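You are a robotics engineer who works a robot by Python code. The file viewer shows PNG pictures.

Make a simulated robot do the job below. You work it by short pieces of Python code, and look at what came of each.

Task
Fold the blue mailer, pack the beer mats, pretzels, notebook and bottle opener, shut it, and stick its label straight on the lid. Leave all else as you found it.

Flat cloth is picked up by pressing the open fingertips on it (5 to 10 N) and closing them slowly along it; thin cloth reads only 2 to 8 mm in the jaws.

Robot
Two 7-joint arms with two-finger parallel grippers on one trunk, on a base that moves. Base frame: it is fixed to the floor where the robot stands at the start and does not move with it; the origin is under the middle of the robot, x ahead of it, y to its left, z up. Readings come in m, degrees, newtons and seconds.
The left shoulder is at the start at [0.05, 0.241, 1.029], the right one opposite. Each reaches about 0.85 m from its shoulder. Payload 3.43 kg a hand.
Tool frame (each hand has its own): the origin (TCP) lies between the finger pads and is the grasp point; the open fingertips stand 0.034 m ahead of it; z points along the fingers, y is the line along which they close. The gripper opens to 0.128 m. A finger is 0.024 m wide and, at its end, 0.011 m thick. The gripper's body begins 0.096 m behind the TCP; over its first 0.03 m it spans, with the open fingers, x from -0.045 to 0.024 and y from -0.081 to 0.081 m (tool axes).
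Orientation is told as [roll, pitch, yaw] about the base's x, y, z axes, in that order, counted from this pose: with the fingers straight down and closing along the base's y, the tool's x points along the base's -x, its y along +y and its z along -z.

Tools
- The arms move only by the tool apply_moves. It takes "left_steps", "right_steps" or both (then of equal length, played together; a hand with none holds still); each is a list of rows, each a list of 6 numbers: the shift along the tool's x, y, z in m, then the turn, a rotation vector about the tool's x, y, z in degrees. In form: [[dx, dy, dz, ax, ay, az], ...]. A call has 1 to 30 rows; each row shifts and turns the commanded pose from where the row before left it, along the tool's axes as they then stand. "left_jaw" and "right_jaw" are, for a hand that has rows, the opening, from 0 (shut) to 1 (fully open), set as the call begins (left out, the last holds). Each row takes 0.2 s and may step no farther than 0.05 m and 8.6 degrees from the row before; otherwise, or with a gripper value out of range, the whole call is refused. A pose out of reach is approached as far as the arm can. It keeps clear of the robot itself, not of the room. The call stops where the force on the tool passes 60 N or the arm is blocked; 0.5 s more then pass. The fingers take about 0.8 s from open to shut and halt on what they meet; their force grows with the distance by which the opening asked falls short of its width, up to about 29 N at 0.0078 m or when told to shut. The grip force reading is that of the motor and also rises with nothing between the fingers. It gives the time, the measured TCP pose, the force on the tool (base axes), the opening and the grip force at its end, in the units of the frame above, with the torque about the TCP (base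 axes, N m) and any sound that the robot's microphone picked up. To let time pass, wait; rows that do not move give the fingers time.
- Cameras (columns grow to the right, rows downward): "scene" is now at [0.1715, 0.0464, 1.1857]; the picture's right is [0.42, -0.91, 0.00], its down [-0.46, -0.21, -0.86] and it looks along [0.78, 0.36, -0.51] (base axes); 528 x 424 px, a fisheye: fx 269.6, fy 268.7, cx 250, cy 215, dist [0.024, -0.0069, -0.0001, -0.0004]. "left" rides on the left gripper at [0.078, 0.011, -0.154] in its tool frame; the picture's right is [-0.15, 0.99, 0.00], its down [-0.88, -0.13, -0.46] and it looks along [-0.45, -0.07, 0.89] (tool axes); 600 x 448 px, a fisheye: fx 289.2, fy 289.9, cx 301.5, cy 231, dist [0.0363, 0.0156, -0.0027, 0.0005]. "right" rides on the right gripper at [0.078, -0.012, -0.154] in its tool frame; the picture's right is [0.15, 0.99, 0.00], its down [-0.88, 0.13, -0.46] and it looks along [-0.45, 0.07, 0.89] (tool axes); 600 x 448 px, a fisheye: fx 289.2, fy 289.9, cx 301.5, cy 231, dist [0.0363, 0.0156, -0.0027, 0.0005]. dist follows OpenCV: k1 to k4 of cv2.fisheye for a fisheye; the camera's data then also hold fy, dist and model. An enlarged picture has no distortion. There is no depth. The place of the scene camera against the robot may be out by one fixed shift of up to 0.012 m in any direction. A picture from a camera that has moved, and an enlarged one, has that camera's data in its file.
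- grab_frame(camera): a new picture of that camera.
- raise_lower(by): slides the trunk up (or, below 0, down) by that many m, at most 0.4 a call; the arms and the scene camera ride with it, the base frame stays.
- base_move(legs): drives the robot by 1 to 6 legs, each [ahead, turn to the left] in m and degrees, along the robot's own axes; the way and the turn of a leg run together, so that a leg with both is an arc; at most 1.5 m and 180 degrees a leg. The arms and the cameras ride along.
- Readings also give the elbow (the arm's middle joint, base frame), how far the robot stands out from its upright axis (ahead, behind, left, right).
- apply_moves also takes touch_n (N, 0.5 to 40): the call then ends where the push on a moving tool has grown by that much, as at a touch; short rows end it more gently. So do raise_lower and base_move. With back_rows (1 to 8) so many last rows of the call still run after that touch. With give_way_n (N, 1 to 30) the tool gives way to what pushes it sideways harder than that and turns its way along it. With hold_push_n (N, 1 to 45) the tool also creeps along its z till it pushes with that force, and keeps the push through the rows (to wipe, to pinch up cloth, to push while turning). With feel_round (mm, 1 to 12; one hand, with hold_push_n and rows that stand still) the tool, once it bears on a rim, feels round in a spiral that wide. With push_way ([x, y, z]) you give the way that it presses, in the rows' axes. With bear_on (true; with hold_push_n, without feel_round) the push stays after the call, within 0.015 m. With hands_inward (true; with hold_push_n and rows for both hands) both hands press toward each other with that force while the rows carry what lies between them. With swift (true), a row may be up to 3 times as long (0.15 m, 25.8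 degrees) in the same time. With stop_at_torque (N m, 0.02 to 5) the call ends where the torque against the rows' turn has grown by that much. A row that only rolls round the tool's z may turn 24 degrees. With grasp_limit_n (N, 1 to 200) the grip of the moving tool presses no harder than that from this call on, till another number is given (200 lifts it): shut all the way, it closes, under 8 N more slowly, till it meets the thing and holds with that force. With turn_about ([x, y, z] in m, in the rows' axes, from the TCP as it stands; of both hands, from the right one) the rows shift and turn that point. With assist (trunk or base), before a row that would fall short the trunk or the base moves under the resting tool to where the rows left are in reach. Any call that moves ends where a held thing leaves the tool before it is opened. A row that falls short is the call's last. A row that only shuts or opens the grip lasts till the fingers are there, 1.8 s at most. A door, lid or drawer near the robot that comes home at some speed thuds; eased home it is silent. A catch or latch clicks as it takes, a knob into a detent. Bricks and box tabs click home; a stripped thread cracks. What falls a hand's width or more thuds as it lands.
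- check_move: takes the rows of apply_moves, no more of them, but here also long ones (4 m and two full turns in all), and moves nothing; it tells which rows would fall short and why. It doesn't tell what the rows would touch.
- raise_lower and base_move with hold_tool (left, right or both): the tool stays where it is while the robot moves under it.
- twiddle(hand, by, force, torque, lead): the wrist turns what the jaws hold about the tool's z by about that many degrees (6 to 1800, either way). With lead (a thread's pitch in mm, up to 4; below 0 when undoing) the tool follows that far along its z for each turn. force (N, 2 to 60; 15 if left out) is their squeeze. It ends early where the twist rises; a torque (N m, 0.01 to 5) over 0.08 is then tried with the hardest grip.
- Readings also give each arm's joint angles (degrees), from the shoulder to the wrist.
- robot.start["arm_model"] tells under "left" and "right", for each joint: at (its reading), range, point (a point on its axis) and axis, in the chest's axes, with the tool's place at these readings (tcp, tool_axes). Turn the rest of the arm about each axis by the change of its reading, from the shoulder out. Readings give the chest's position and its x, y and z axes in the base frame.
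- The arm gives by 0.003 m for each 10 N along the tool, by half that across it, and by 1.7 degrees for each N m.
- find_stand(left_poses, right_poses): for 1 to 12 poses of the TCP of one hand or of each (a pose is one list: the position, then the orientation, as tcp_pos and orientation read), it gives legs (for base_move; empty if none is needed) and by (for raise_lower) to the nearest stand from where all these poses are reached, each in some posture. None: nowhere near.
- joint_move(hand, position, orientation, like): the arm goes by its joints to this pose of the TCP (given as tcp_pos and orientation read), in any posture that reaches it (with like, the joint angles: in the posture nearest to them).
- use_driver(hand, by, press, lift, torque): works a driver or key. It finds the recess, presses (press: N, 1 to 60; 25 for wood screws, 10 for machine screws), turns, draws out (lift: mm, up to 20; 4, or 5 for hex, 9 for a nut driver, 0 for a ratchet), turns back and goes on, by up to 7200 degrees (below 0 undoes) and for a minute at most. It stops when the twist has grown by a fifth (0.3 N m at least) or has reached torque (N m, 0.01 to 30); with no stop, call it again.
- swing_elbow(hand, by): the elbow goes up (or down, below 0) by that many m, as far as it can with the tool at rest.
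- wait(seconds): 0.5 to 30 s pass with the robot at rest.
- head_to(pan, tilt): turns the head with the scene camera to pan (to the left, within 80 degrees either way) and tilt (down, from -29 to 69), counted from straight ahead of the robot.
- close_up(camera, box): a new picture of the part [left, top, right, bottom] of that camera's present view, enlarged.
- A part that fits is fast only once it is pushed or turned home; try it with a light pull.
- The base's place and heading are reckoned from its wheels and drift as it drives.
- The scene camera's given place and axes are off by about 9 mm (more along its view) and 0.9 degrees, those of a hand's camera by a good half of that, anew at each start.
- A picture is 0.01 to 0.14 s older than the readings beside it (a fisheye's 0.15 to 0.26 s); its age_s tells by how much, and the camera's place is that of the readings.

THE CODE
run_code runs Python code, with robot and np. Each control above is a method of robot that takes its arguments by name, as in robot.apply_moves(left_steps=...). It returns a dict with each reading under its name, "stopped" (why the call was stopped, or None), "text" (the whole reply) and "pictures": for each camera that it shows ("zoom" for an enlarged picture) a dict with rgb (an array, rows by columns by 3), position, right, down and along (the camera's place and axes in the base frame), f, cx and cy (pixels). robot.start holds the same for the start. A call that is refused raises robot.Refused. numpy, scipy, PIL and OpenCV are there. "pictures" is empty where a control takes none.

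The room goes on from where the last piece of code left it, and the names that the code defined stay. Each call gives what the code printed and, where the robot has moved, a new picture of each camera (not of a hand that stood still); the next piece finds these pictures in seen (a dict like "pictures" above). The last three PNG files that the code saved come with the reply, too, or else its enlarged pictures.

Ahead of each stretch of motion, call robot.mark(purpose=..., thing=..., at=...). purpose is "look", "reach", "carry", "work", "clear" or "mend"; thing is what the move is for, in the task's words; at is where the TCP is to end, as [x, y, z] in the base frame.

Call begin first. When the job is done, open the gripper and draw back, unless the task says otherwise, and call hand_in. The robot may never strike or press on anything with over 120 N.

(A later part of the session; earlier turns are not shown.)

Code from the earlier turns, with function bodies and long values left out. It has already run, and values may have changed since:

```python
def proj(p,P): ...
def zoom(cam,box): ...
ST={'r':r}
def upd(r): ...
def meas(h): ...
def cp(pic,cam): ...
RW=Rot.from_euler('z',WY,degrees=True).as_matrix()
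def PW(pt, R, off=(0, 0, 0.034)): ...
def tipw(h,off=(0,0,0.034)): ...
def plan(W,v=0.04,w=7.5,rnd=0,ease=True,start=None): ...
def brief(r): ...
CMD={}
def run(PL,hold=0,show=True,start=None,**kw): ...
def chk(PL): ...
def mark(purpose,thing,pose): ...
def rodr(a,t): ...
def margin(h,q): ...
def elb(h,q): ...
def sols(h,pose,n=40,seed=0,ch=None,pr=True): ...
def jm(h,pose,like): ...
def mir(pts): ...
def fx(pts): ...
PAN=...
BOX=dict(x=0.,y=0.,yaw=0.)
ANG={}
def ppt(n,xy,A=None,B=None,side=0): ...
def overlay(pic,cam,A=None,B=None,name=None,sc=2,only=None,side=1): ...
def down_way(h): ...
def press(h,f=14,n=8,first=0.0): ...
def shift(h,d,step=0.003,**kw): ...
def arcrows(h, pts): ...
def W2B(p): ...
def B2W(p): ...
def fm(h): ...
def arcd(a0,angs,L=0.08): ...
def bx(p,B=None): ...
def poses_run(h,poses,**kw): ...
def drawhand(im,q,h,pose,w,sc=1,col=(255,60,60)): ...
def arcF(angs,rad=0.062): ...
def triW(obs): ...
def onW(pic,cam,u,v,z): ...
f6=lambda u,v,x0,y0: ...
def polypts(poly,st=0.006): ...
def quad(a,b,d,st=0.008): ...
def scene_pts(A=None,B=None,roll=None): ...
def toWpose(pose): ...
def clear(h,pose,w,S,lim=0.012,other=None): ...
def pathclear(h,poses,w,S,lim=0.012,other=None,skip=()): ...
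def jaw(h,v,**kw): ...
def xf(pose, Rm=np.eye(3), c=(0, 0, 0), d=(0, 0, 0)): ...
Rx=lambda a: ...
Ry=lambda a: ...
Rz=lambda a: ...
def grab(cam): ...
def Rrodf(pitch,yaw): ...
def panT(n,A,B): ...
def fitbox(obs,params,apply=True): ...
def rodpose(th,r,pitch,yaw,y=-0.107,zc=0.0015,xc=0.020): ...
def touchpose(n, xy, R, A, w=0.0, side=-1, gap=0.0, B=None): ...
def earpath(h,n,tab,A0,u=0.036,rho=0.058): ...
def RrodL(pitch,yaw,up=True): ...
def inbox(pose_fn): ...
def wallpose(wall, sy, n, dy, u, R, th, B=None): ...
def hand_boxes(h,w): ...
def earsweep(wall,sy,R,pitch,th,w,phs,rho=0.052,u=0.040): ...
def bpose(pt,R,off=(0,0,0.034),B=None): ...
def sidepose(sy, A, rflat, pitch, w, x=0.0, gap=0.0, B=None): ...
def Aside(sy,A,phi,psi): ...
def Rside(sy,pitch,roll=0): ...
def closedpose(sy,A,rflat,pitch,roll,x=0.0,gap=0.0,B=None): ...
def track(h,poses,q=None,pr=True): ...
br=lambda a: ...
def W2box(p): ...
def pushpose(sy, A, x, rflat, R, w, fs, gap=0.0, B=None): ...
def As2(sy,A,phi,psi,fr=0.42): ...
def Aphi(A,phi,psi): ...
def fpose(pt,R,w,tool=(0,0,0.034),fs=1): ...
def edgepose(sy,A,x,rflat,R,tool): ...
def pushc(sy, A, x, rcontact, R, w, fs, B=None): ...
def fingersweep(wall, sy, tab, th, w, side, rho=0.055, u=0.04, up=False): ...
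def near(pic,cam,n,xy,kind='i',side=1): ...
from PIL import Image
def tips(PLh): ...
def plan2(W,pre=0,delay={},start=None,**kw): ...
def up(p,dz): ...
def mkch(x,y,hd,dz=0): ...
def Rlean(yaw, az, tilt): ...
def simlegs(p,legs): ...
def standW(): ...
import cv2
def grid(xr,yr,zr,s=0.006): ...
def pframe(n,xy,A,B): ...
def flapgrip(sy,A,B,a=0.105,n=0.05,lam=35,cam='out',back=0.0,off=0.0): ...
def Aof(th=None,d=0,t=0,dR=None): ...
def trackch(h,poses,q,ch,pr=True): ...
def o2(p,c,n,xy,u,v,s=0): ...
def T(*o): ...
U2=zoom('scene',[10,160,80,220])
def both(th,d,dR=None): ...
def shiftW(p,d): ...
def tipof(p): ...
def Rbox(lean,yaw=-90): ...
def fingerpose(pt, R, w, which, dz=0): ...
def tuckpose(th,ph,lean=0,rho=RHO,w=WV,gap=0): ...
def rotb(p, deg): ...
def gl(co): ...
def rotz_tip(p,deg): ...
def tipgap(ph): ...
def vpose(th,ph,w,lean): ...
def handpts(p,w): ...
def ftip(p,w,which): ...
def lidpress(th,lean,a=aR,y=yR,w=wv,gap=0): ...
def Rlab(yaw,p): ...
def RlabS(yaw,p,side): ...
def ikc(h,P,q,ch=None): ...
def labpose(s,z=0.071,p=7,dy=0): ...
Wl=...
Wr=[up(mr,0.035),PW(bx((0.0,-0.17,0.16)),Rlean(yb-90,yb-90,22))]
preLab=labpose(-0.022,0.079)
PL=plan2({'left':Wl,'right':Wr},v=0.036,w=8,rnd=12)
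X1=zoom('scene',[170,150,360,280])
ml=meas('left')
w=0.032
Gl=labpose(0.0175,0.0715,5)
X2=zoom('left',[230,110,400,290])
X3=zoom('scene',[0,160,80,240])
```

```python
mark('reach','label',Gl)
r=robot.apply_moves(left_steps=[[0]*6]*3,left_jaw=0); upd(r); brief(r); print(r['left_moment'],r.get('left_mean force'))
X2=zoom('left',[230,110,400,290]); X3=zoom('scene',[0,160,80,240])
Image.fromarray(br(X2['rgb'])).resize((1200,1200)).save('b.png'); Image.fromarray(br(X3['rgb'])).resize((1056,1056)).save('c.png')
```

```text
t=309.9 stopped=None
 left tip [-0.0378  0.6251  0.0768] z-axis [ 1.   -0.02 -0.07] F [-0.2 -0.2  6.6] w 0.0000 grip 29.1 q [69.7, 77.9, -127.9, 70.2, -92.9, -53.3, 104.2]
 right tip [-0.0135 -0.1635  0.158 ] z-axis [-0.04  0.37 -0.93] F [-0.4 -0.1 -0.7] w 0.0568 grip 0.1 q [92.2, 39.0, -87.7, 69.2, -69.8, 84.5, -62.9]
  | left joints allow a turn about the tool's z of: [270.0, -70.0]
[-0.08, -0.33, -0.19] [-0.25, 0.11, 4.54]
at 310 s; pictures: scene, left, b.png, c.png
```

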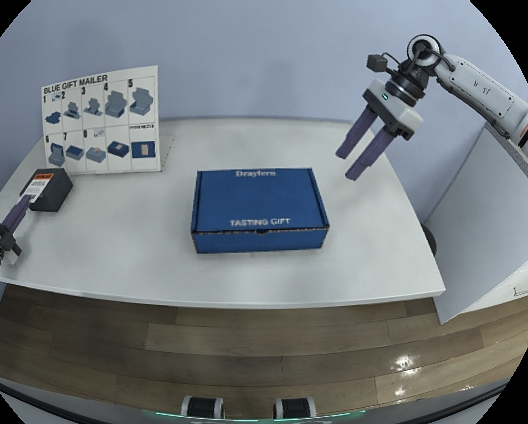

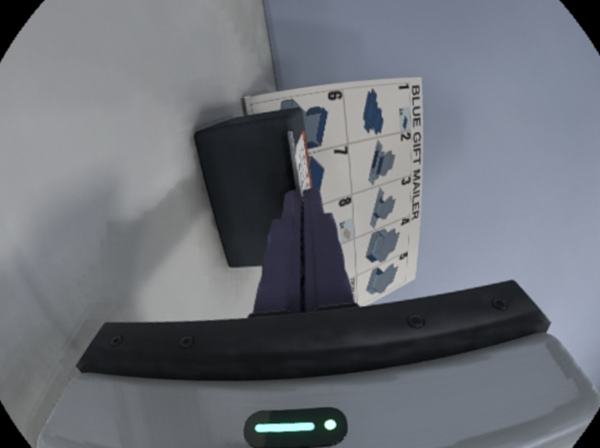

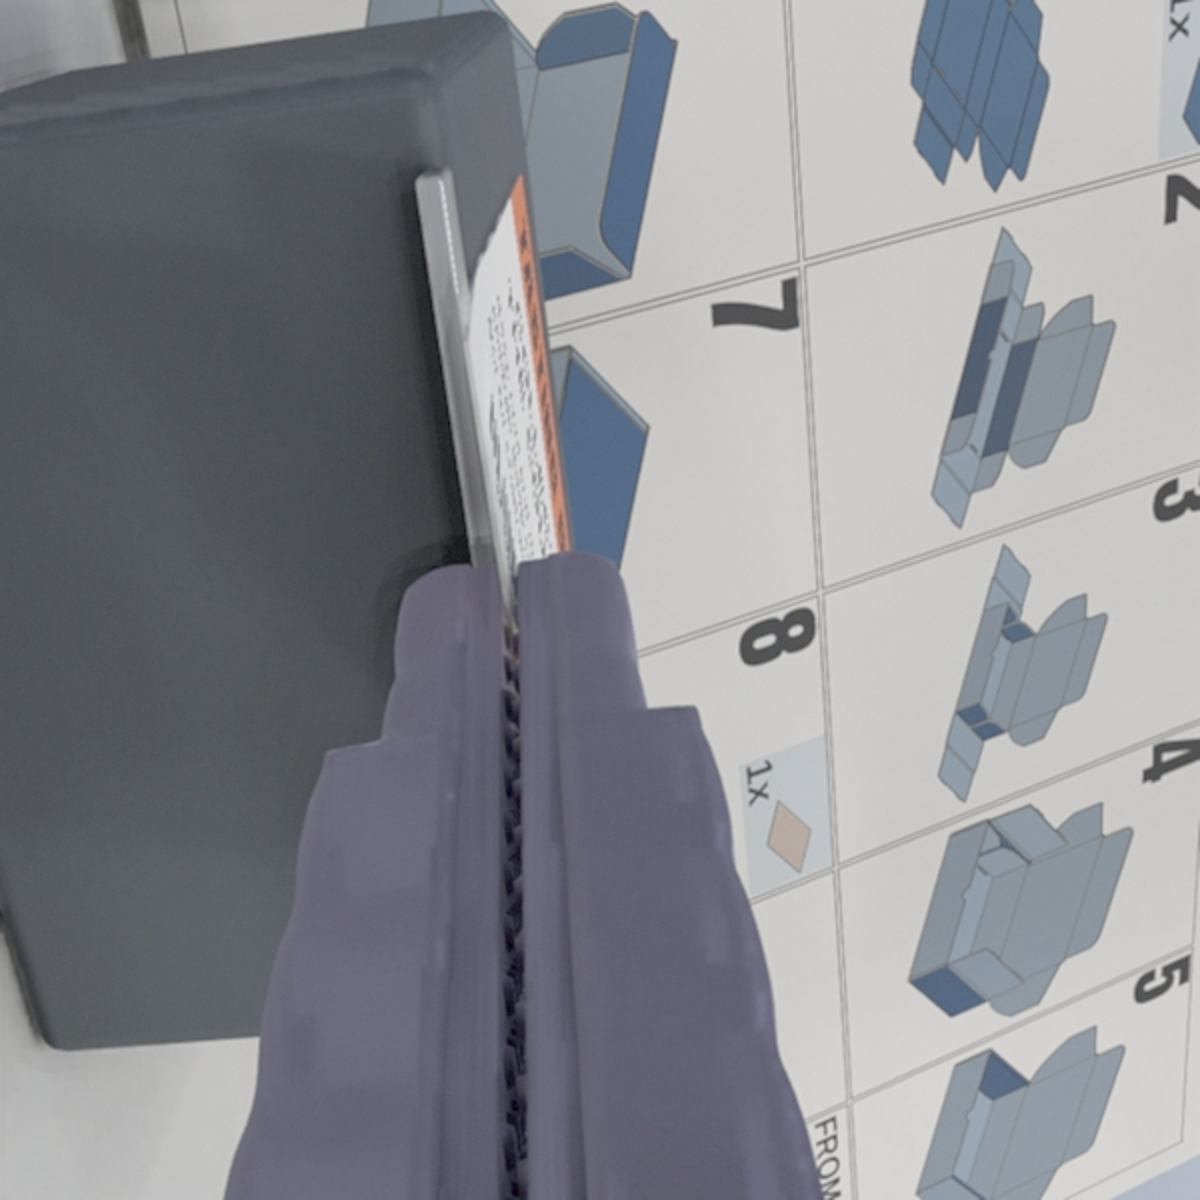

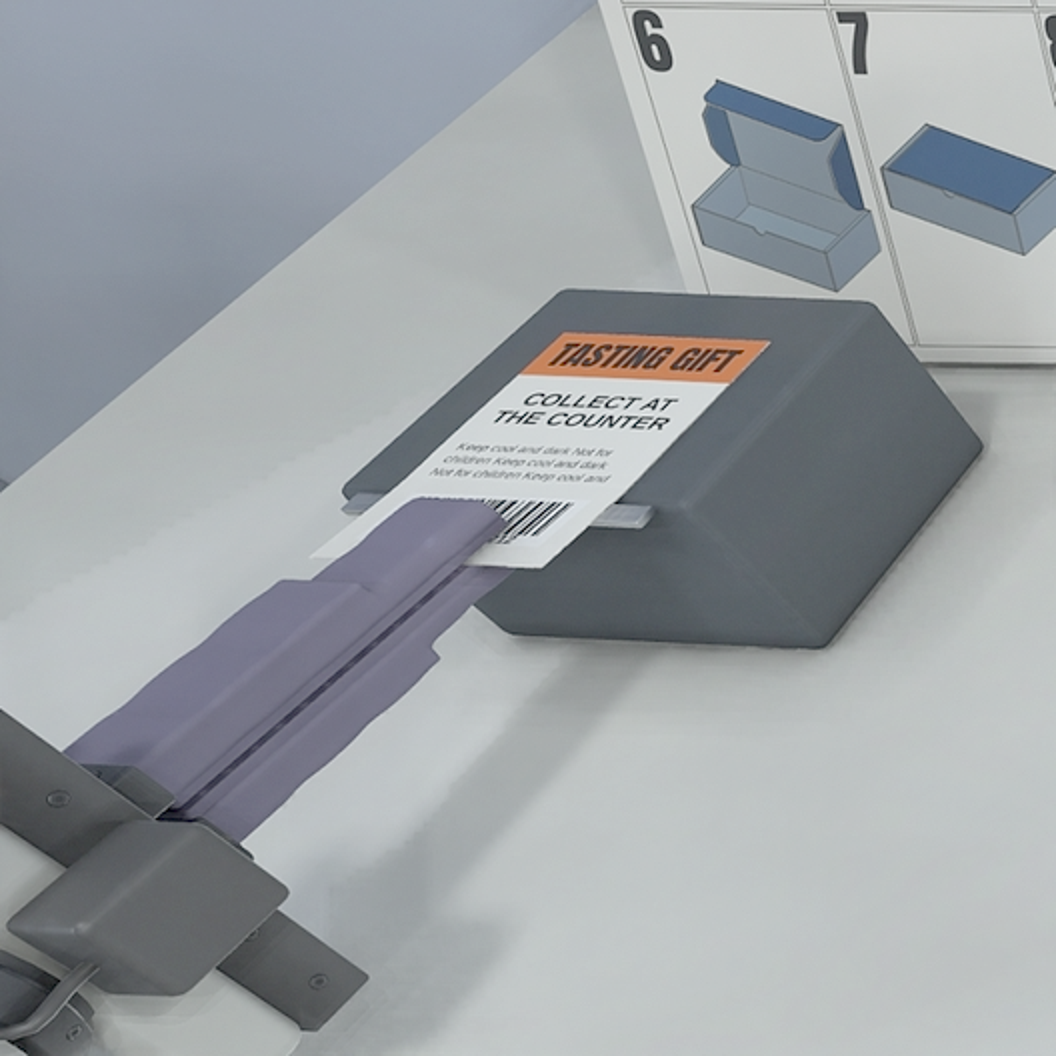

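```python
pL0=grab('left'); pS0=grab('scene'); pR0=grab('right')
Image.fromarray(cv2.resize(pL0['rgb'],None,fx=2,fy=2,interpolation=cv2.INTER_CUBIC)).save('a.png')
Image.fromarray(cv2.resize(pS0['rgb'],None,fx=2,fy=2,interpolation=cv2.INTER_CUBIC)).save('b.png')
Image.fromarray(cv2.resize(pR0['rgb'],None,fx=2,fy=2,interpolation=cv2.INTER_CUBIC)).save('c.png')
brief(ST['r']); print(tipof(CMD['left']))
```

```text
t=309.9 stopped=None
 left tip [-0.0378  0.6251  0.0768] z-axis [ 1.   -0.02 -0.07] F [-0.2 -0.2  6.6] w 0.0000 grip 29.1 q [69.7, 77.9, -127.9, 70.2, -92.9, -53.3, 104.2]
 right tip [-0.0135 -0.1635  0.158 ] z-axis [-0.04  0.37 -0.93] F [-0.4 -0.1 -0.7] w 0.0568 grip 0.1 q [92.2, 39.0, -87.7, 69.2, -69.8, 84.5, -62.9]
  | left joints allow a turn about the tool's z of: [270.0, -70.0]
[-0.0365  0.6266  0.0715]
at 310 s; pictures: a.png, b.png, c.png
```

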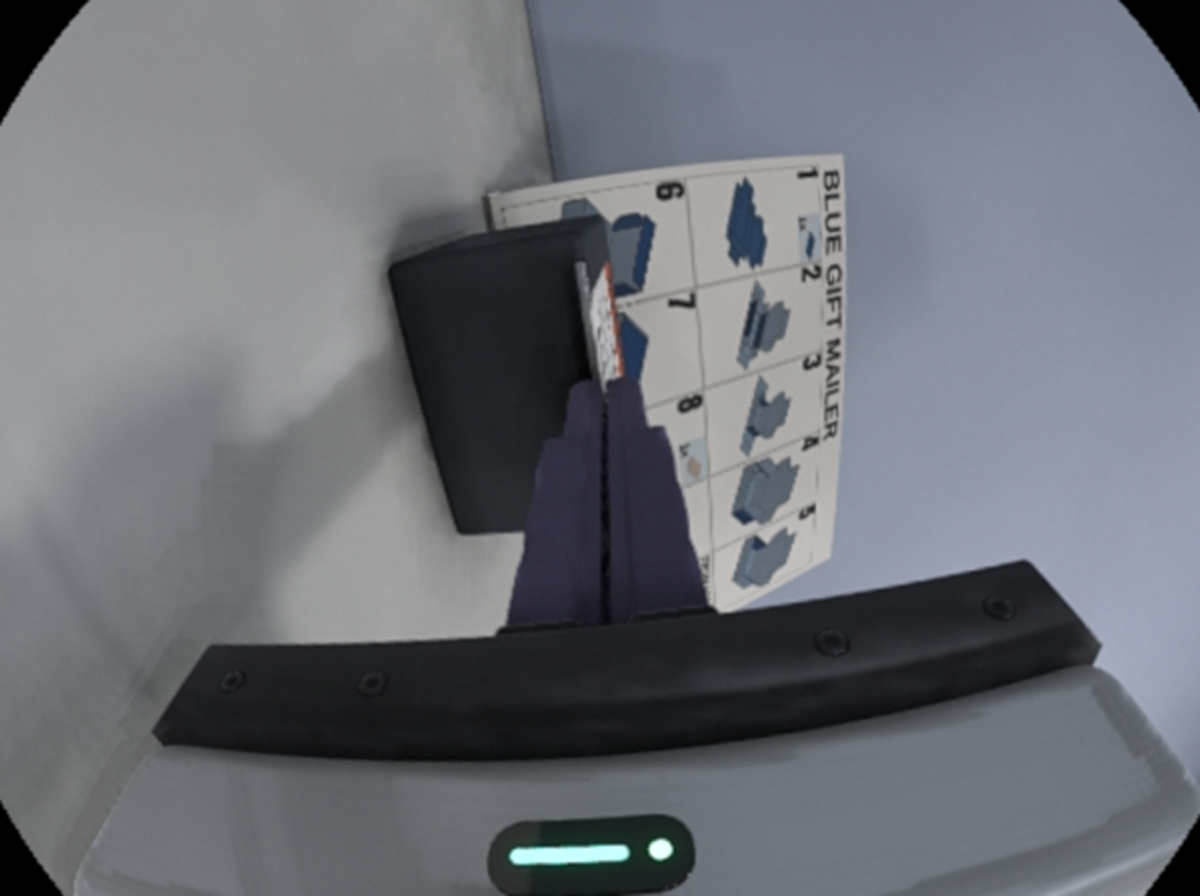

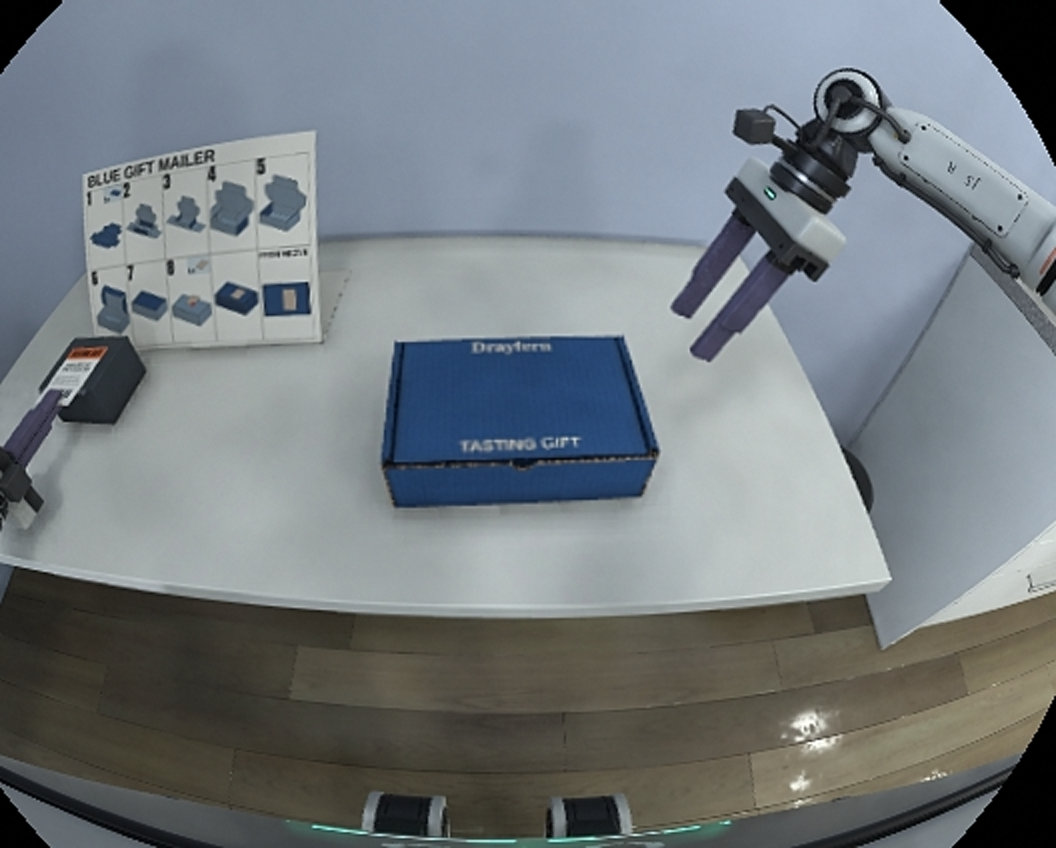

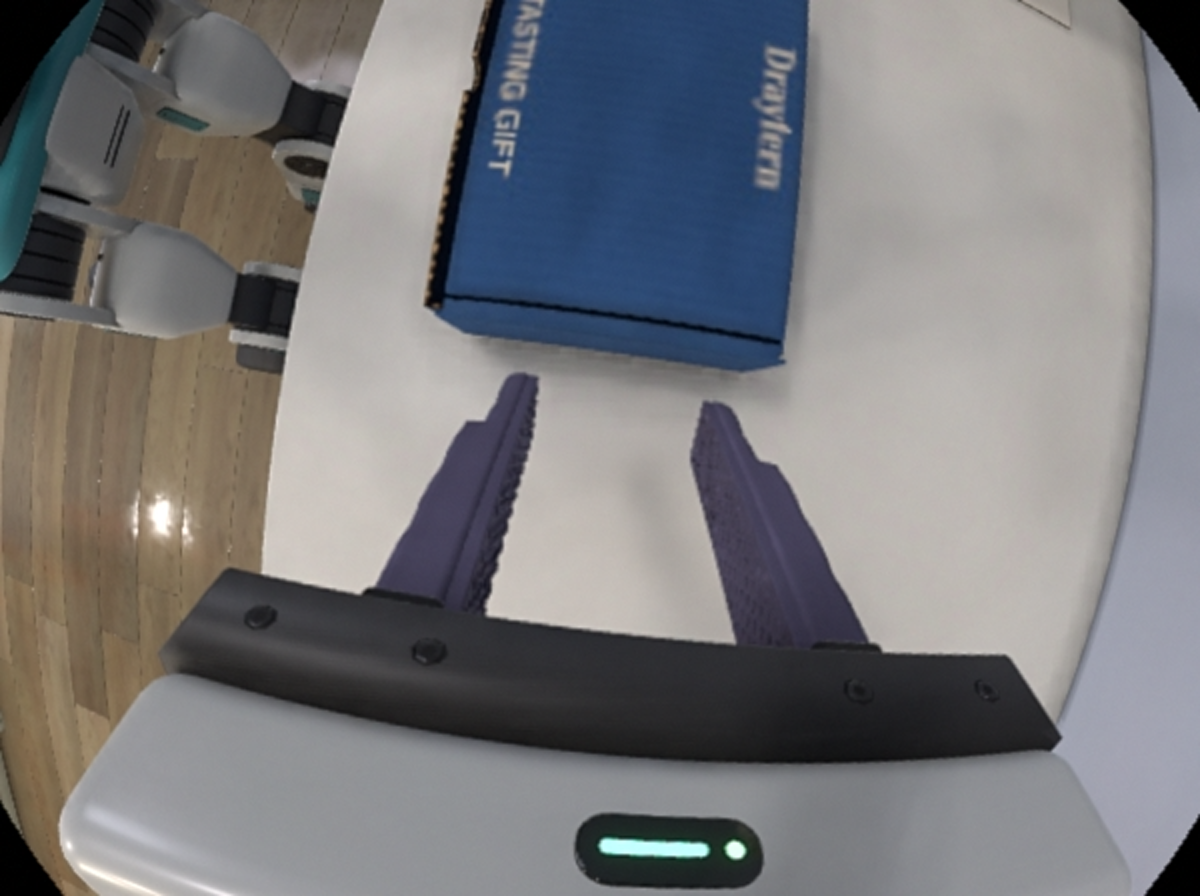

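```python
z1=zoom('scene',[118,118,166,166]); z2=zoom('left',[260,115,345,215]); z3=zoom('scene',[10,160,80,220])
Image.fromarray(z1['rgb']).save('a.png'); Image.fromarray(br(z2['rgb'])).save('b.png'); Image.fromarray(z3['rgb']).save('c.png')
print(z1['rgb'].shape)
```

```text
(528, 528, 3)
at 310 s; pictures: a.png, b.png, c.png
```

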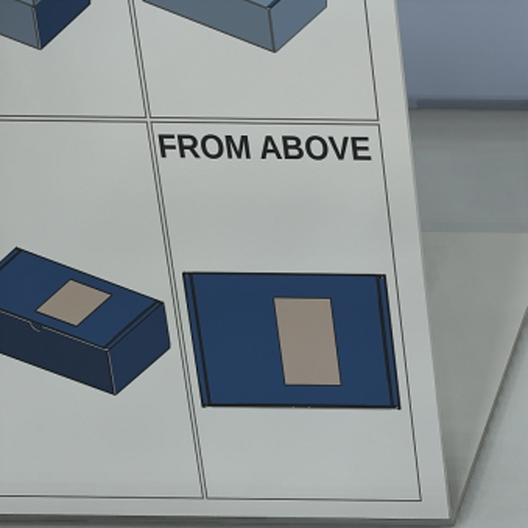

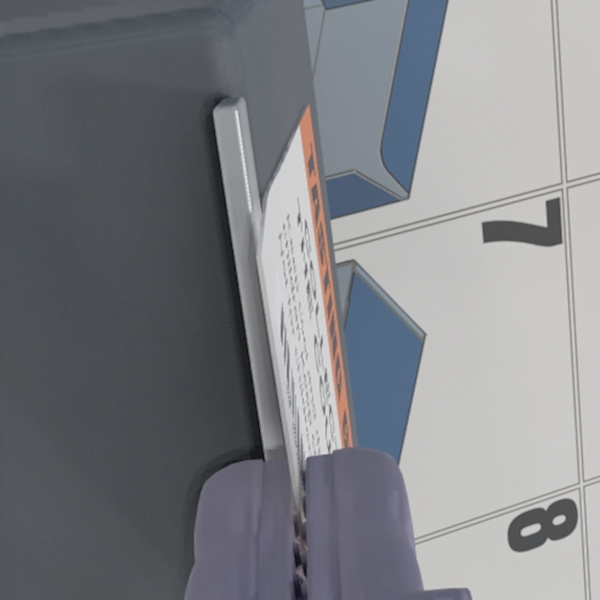

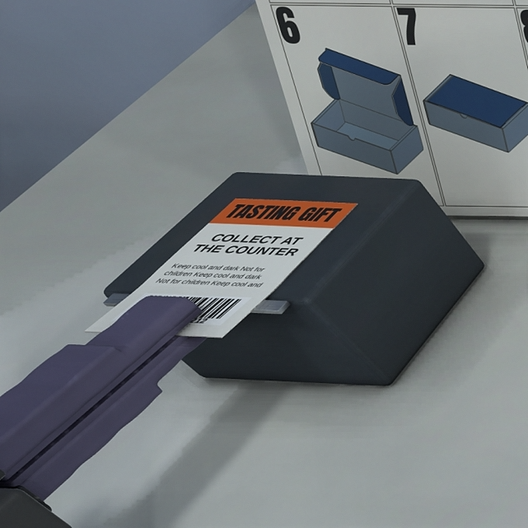

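```python
c0=CMD['left']
w1=shiftW(c0,(-0.002,0,0.012)); w2=shiftW(c0,(-0.014,0,0.032))
PL=plan({'left':[w1,w2]},v=0.006,start={'left':c0},rnd=3)
print(len(PL['left']))
mark('work','label',w2)
r=run(PL,hold=0,start={'left':c0},touch_n=14)
z2=zoom('left',[240,95,365,235]); z3=zoom('scene',[0,150,80,220])
Image.fromarray(br(z2['rgb'])).save('b.png'); Image.fromarray(z3['rgb']).save('c.png')
```

```text
7
t=311.9 stopped=None
 left tip [-0.052   0.6236  0.1032] z-axis [ 1.   -0.02 -0.09] F [0.1 0.4 0.3] w 0.0000 grip 28.9 q [74.6, 86.0, -125.6, 78.5, -98.7, -46.4, 103.6]
 right tip [-0.0139 -0.1636  0.1576] z-axis [-0.04  0.37 -0.93] F [ 0.3 -1.3  0.4] w 0.0568 grip 0.1 q [92.2, 39.0, -87.7, 69.2, -69.8, 84.5, -62.9]
  | left joints allow a turn about the tool's z of: [270.0, -60.0]
at 312 s; pictures: scene, left, b.png, c.png
```

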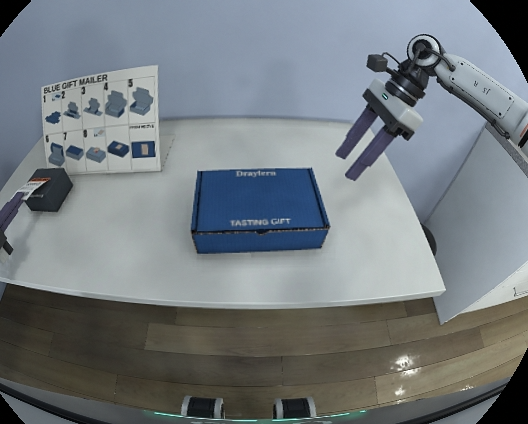

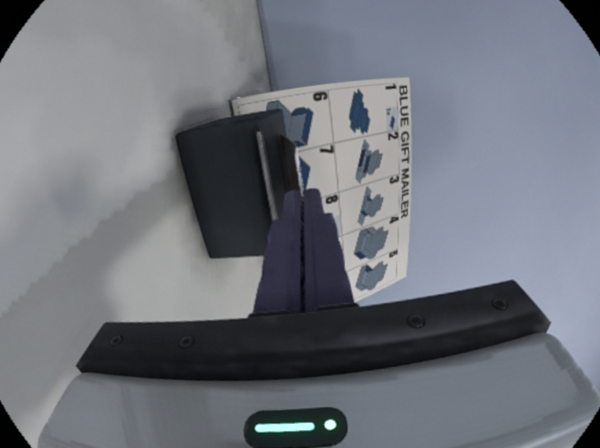

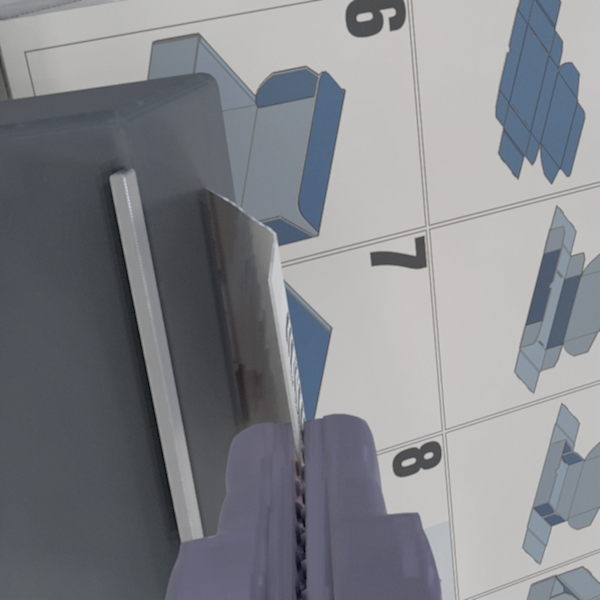

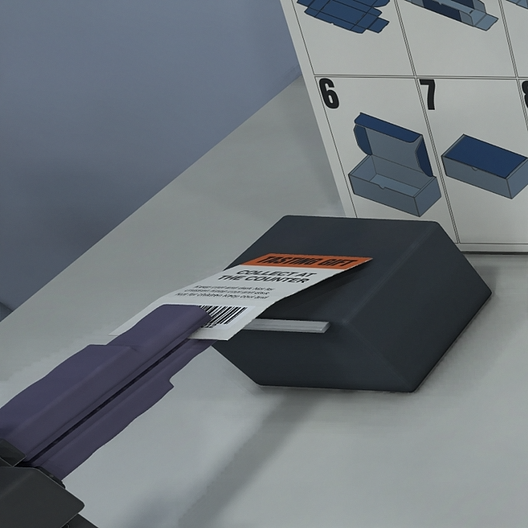

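```python
print('far-left corner',triW([(z2,'left',205,188),(z3,'scene',266,254)]))
print('far-right corner on z .072',onW(z3,'scene',372,258,0.072), 'far-left',onW(z3,'scene',266,254,0.072))
print('near-right',onW(z3,'scene',232,340,0.104))
print('bend left',triW([(z2,'left',275,233),(z3,'scene',221,272)]))
z4=zoom('scene',[18,170,62,206]); Image.fromarray(br(z4['rgb'])).save('a.png')
```

```text
far-left corner (array([0.0391, 0.6596, 0.0751]), np.float64(2.2))
far-right corner on z .072 [0.0419 0.5876 0.072 ] far-left [0.0433 0.6655 0.072 ]
near-right [-0.0712  0.5824  0.104 ]
bend left (array([0.0028, 0.6535, 0.0927]), np.float64(6.7))
at 312 s; pictures: a.png
```

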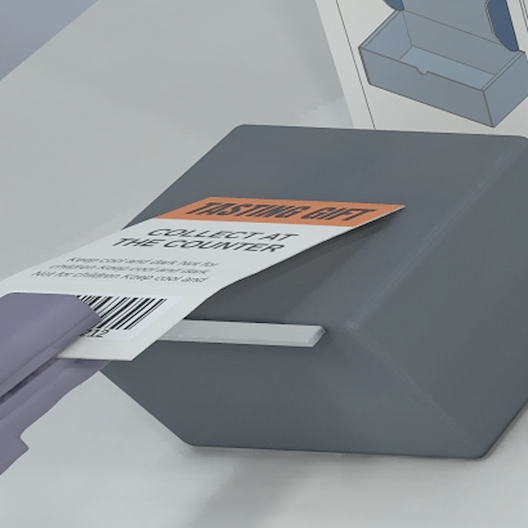

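```python
def labtip(xb,yb,z,p,dyaw=0): 
    q=bx((xb,yb,0)); return PW((q[0],q[1],z),RlabS(BOX['yaw']+dyaw,p,1))
c0=CMD['left']
w1=PW((-0.062,0.605,0.145),RlabS(-1,7,1))
w2=PW((-0.066,0.35,0.156),RlabS(1,13,1))
hov=labtip(-0.040,-0.020,0.152,18)
print(tipof(hov))
PLc=plan({'left':[w1,w2,hov]},v=0.035,start={'left':c0},rnd=6)
chk(PLc)
print(np.round(tips(PLc['left']),3))
# right hand press pose
q=bx((0.02,-0.02,0)); rp=PW((q[0],q[1],0.083),Rbox(0))
PLr=plan({'right':[up(rp,0.04),rp]},v=0.03,rnd=4); chk(PLr)
```

```text
[-0.0665 -0.0147  0.152 ]
21 rows: every row is in reach
[[-0.054  0.619  0.118]
 [-0.061  0.601  0.143]
 [-0.063  0.568  0.147]
 [-0.063  0.535  0.148]
 [-0.064  0.502  0.149]
 [-0.064  0.468  0.151]
 [-0.065  0.435  0.152]
 [-0.065  0.402  0.154]
 [-0.066  0.369  0.155]
 [-0.066  0.335  0.155]
 [-0.066  0.302  0.155]
 [-0.066  0.269  0.155]
 [-0.066  0.235  0.155]
 [-0.066  0.202  0.154]
 [-0.066  0.169  0.154]
 [-0.066  0.135  0.154]
 [-0.066  0.102  0.153]
 [-0.066  0.069  0.153]
 [-0.066  0.035  0.153]
 [-0.066  0.002  0.152]
 [-0.066 -0.015  0.152]]
8 rows: every row is in reach
at 312 s; pictures: scene
```

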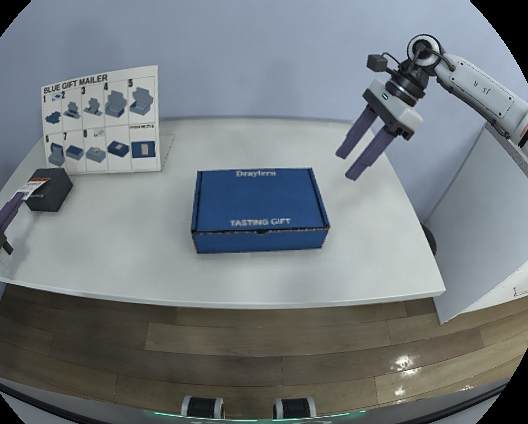

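```python
lay=labtip(-0.0425,-0.020,0.098,18); back=shiftW(lay,(-0.06,-0.004,0.02))
PLx=plan({'left':[w1,w2,hov,lay,back]},v=0.035,start={'left':c0},rnd=3)
chk(PLx)
o=track('left',PLx['left'][::2])
print(robot.start['arm_model']['left'].keys() if isinstance(robot.start['arm_model']['left'],dict) else '')
print(ST['r']['left_elbow'] if 'left_elbow' in ST['r'] else [k for k in ST['r']])
```

```text
24 rows: every row is in reach
[  77.   89. -124.   82. -101.  -42.  103.] 0.0 [-0.52  0.56  0.36]
[  82.   98. -120.  100.  -92.  -30.   86.] 0.0 [-0.57  0.56  0.37]
[  83.   98. -121.  113.  -67.  -31.   58.] 0.0001 [-0.57  0.56  0.37]
[  82.   94. -120.  124.  -47.  -39.   37.] 0.0001 [-0.54  0.57  0.37]
[  81.   85. -120.  133.  -34.  -53.   25.] 0.0 [-0.5   0.56  0.36]
[  80.   71. -120.  137.  -26.  -70.   20.] 0.0 [-0.43  0.54  0.35]
[  78.   55. -117.  137.  -19.  -86.   18.] 0.0 [-0.35  0.5   0.33]
[  75.   39. -112.  134.  -12.  -98.   16.] 0.0001 [-0.29  0.44  0.31]
[  73.   24. -107.  127.   -7. -106.   15.] 0.0002 [-0.26  0.37  0.29]
[  71.   11. -103.  117.   -3. -109.   13.] 0.0002 [-0.24  0.3   0.27]
[  68.    3. -105.  107.   -4. -108.   15.] 0.0 [-0.25  0.25  0.25]
[  61.    1. -105.  111.  -11. -115.   12.] 0.0001 [-0.27  0.25  0.22]
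dict_keys(['at', 'range', 'point', 'axis', 'slides', 'tcp', 'tool_axes', 'ax', 'pt'])
[0.2769, 0.2718, 1.134]
at 312 s; pictures: scene
```

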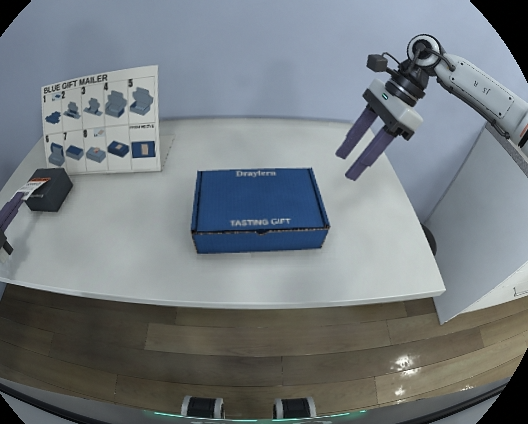

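```python
mark('carry','label',hov)
r=run(PLc,hold=1,start={'left':c0},touch_n=None) if False else run(PLc,hold=1,start={'left':c0})
zS=zoom('scene',[190,135,330,260]); zL=zoom('left',[215,100,375,235]); zR=zoom('right',[190,0,430,200])
Image.fromarray(zS['rgb']).save('a.png'); Image.fromarray(br(zL['rgb'])).save('b.png'); Image.fromarray(zR['rgb']).save('c.png')
```

```text
t=316.6 stopped=None
 left tip [-0.0668 -0.0161  0.1537] z-axis [ 0.95  0.07 -0.31] F [-0.2 -0.4  1.2] w 0.0000 grip 28.6 q [66.9, 2.9, -99.2, 109.3, -5.2, -110.2, 8.5]
 right tip [-0.0139 -0.1634  0.1576] z-axis [-0.04  0.37 -0.93] F [0.5 0.1 0.2] w 0.0568 grip 0.1 q [92.0, 39.0, -87.8, 69.2, -69.9, 84.3, -63.0]
  | left joints allow a turn about the tool's z of: [160.0, -200.0]
at 317 s; pictures: scene, left, a.png, b.png, c.png
```

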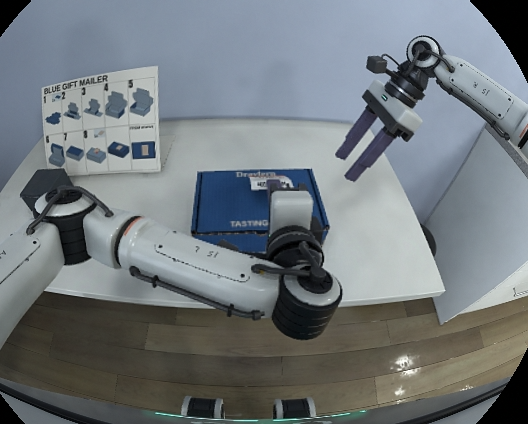

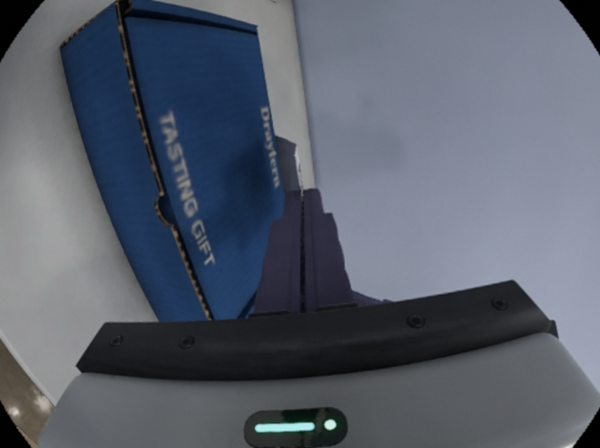

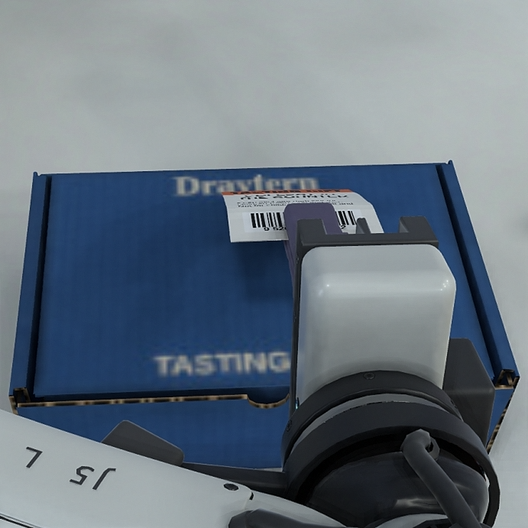

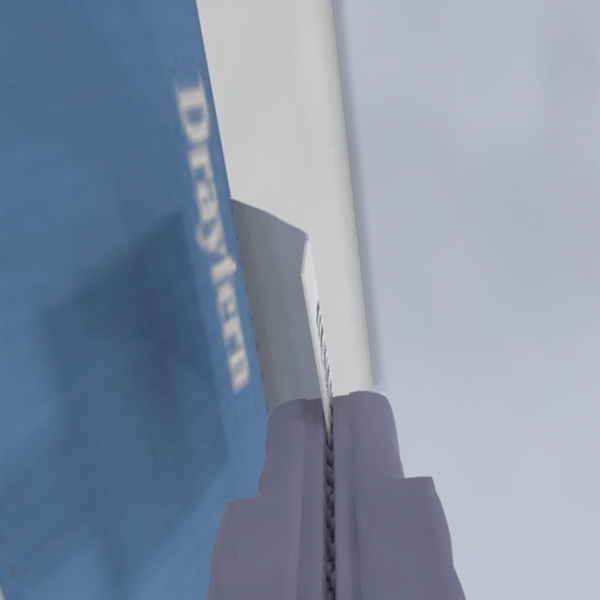

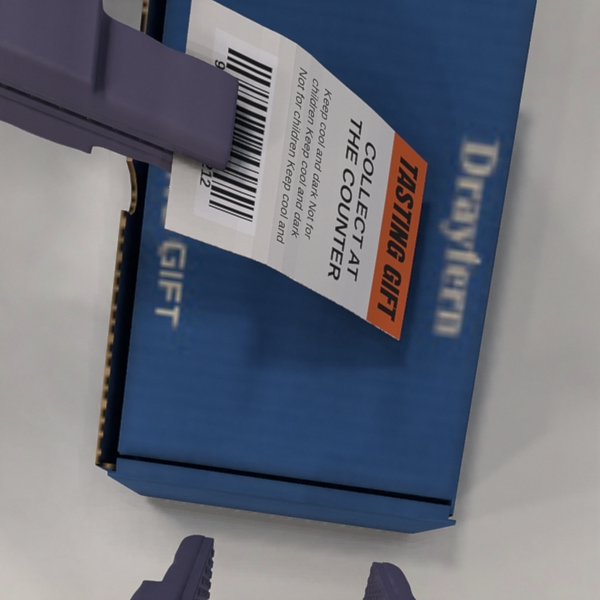

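```python
zS2=zoom('scene',[240,165,300,200]); zR2=zoom('right',[240,0,380,125]); zR3=zoom('right',[200,120,400,200])
Image.fromarray(zS2['rgb']).save('a.png'); Image.fromarray(zR2['rgb']).save('b.png'); Image.fromarray(br(zR3['rgb'])).save('c.png')
print(PAN.keys()); print({k:PAN[k][3] for k in PAN if 'lid' in k}); print(ANG)
```

```text
dict_keys(['base', 'F', 'B', 'lid', 'tuck', 'eBL', 'eFL', 'dL', 'oL', 'tL', 'iL', 'eBR', 'eFR', 'dR', 'oR', 'tR', 'iR'])
{'lid': [(0.167, -0.1225), (0.3385, -0.1225), (0.3385, 0.1225), (0.167, 0.1225)]}
{'F': 85.60414306523309, 'eFL': 90, 'eFR': 90, 'B': 90.14688412575073, 'oR': 90, 'dR': 88, 'lid': 89.85311587424927, 'eBR': 90, 'eBL': 90, 'tR': 90, 'iR': 90, 'oL': 90, 'tL': 90, 'iL': 90, 'dL': 88, 'tuck': 88}
at 317 s; pictures: a.png, b.png, c.png
```

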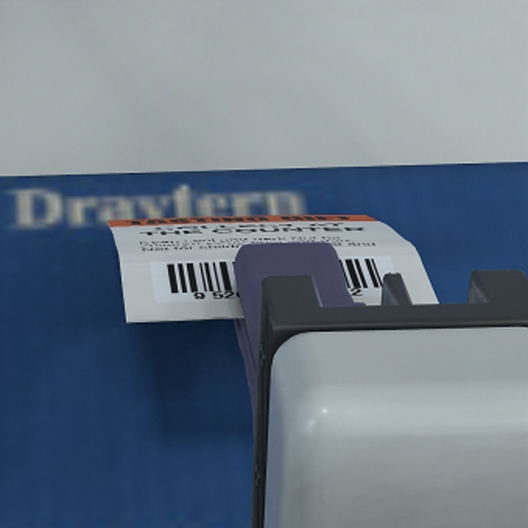

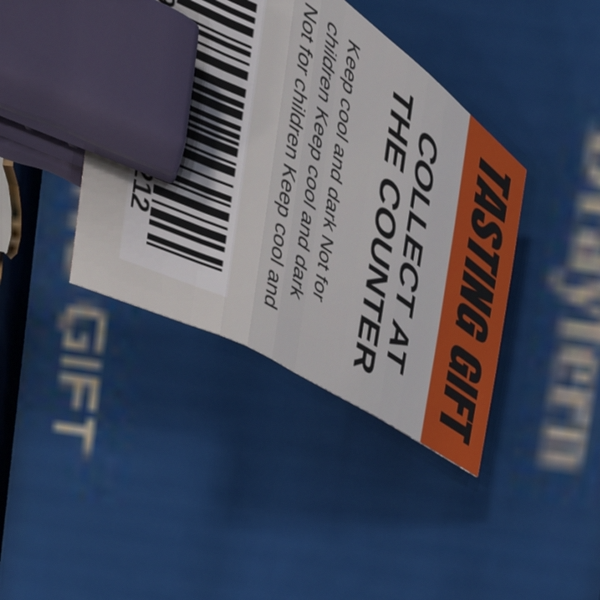

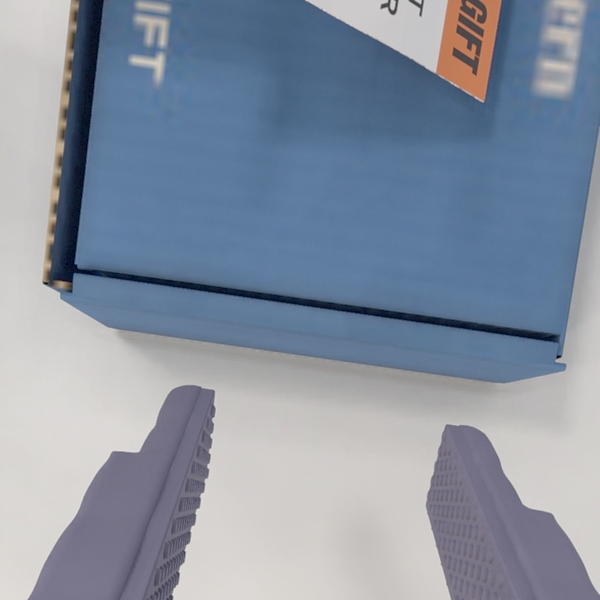

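```python
FL,e1=triW([(zS2,'scene',107,220),(zR2,'right',527,168),(zL,'left',230,198)])
FR,e2=triW([(zS2,'scene',368,214),(zR2,'right',478,477)])
print('FL',W2box(FL),e1,'FR',W2box(FR),e2,np.linalg.norm(FL-FR))
FL2,e=triW([(zS2,'scene',107,220),(zR2,'right',527,168)]); print('FL2',W2box(FL2),e)
NL,e=triW([(zS2,'scene',126,322),(zL,'left',302,273)]); print('NL',W2box(NL),e)
# lid edges in scene zoom on z=.083
def ang(a,b): d=np.array(b)-np.array(a); return np.degrees(np.arctan2(d[1],d[0]))
h1=onW(zS,'scene',50,173,0.083); h2=onW(zS,'scene',434,164,0.083); f1=onW(zS,'scene',33,395,0.083); f2=onW(zS,'scene',490,381,0.083)
print('scene lid',[np.round(W2box(p),4) for p in(h1,h2,f1,f2)], ang(h2,h1)-90)
zf=(FL2[2]+FR[2])/2
a=onW(zS2,'scene',107,220,zf); b=onW(zS2,'scene',368,214,zf); print('scene far edge yaw',ang(b,a)-90,np.linalg.norm(a-b))
a=onW(zS2,'scene',126,322,0.159); b=onW(zS2,'scene',236,319,0.159); print('scene near edge yaw',ang(b,a)-90,W2box(a))
h1=onW(zS2,'scene',0,176,0.083); h2=onW(zS2,'scene',527,162,0.083); print('scene hinge yaw',ang(h2,h1)-90)
# right cam
h1=onW(zR,'right',537,0,0.083); h2=onW(zR,'right',452,505,0.083); print('right hinge yaw',ang(h2,h1)-90,W2box(h1),W2box(h2))
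s1=onW(zR3,'right',76,266,0.083); s2=onW(zR3,'right',558,336,0.083); print('right side yaw',ang(s1,s2),W2box(s1),W2box(s2))
a=onW(zR2,'right',527,168,zf); b=onW(zR2,'right',478,477,zf); print('right far edge yaw',ang(b,a)-90,np.linalg.norm(a-b),W2box(a),W2box(b))
a=onW(zR,'right',193,0,0.159); b=onW(zR,'right',164,230,0.159); print('right near edge yaw',ang(b,a)-90,W2box(a),W2box(b))
print('tip',W2box(tipw('left')), RW.T@meas('left')[1])
```

```text
FL [0.0414 0.018  0.1008] 5.1 FR [ 0.0414 -0.0584  0.102 ] 1.7 0.07642038301002088
FL2 [0.0413 0.0182 0.1018] 1.2
NL [-0.0552  0.0175  0.1547] 3.6
scene lid [array([0.0832, 0.1247, 0.083 ]), array([ 0.0841, -0.1216,  0.083 ]), array([-0.0916,  0.1213,  0.083 ]), array([-0.0912, -0.1188,  0.083 ])] 4.23592327182638
scene far edge yaw 4.117051286804426 0.07677999905867068
scene near edge yaw 4.299211865820354 [-0.0592  0.0183  0.159 ]
scene hinge yaw 4.508988427058625
right hinge yaw 4.390949632098284 [0.0837 0.1102 0.083 ] [ 0.0852 -0.1241  0.083 ]
right side yaw 4.680797435766546 [-0.0827 -0.1242  0.083 ] [ 0.084  -0.1223  0.083 ]
right far edge yaw 4.21170142061888 0.07634439972480267 [0.0415 0.0185 0.1019] [ 0.0418 -0.0579  0.1019]
right near edge yaw 3.797513897673994 [-0.0556  0.0131  0.159 ] [-0.0559 -0.0598  0.159 ]
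tip [-0.0404 -0.0214  0.1537] [[-0.0729  0.3101  0.9479]
 [ 0.9973  0.0193  0.0704]
 [ 0.0035  0.9505 -0.3107]]
at 317 s; pictures: none, as the robot has not moved
```

```python
a_,b_=0.021,0.0766; Fx=0.0570; ZL=0.0835
def laypose(phi,p):
    x=Fx-b_*np.cos(np.radians(phi))-a_*np.cos(np.radians(p)); z=ZL+b_*np.sin(np.radians(phi))+a_*np.sin(np.radians(p))
    return labtip(x,-0.0198,z-0.0005,p,0.2)
wps=[laypose(36,18),laypose(28,21),laypose(19,24.5),laypose(10,28),laypose(1,31)]
c0=CMD['left']
PL=plan({'left':wps},v=0.006,w=2.5,start={'left':c0},rnd=2)
print(np.round([W2box(t) for t in tips(PL['left'])],4)); chk(PL)
o=track('left',PL['left'][::4]+[shiftW(wps[-1],(-0.06,0,0.04))])
```

```text
[[-0.0386 -0.0204  0.15  ]
 [-0.0345 -0.0197  0.145 ]
 [-0.0305 -0.02    0.141 ]
 [-0.0265 -0.0202  0.137 ]
 [-0.0275 -0.0202  0.131 ]
 [-0.0305 -0.02    0.125 ]
 [-0.0335 -0.0197  0.119 ]
 [-0.0355 -0.0196  0.112 ]
 [-0.0375 -0.0195  0.105 ]
 [-0.0375 -0.0195  0.099 ]
 [-0.0375 -0.0195  0.095 ]]
11 rows: every row is in reach
[  67.    4. -100.  109.   -6. -109.    9.] 0.0001 [-0.25  0.26  0.25]
[  66.    4. -100.  106.   -5. -106.   10.] 0.0 [-0.25  0.26  0.25]
[  64.    5.  -96.  106.    2. -104.    8.] 0.0 [-0.26  0.27  0.24]
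[  75.    1. -101.  117.   17. -115.   19.] 0.0001 [-0.24  0.24  0.29]
at 317 s; pictures: scene
```

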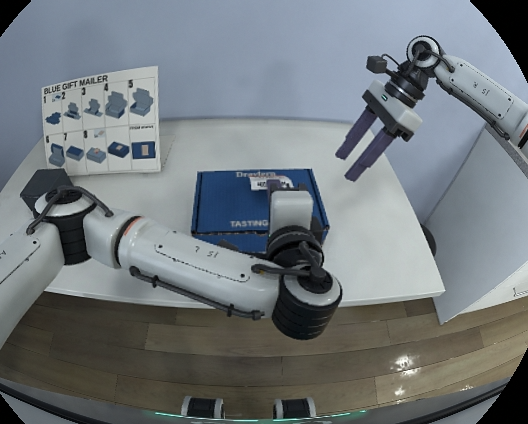

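```python
mark('carry','label',wps[-1])
r=run(PL,hold=0,start={'left':c0},touch_n=4)
print(W2box(tipw('left')))
zS=zoom('scene',[215,160,315,235]); zL=zoom('left',[245,110,375,235]); zR=zoom('right',[215,0,415,180])
Image.fromarray(zS['rgb']).save('a.png'); Image.fromarray(br(zL['rgb'])).save('b.png'); Image.fromarray(zR['rgb']).save('c.png')
```

```text
t=319.4 stopped=None
 left tip [-0.0624 -0.0164  0.0958] z-axis [ 0.86  0.06 -0.51] F [-0.1  0.2  0.1] w 0.0000 grip 28.8 q [63.8, 4.5, -94.6, 105.1, 4.7, -103.0, 7.0]
 right tip [-0.0138 -0.1635  0.1575] z-axis [-0.04  0.37 -0.93] F [-0.8  0.5  0.9] w 0.0568 grip 0.1 q [91.9, 39.0, -87.8, 69.2, -69.9, 84.2, -63.0]
  | left joints allow a turn about the tool's z of: [190.0, -170.0]
[-0.0361 -0.022   0.0958]
at 319 s; pictures: scene, left, a.png, b.png, c.png
```

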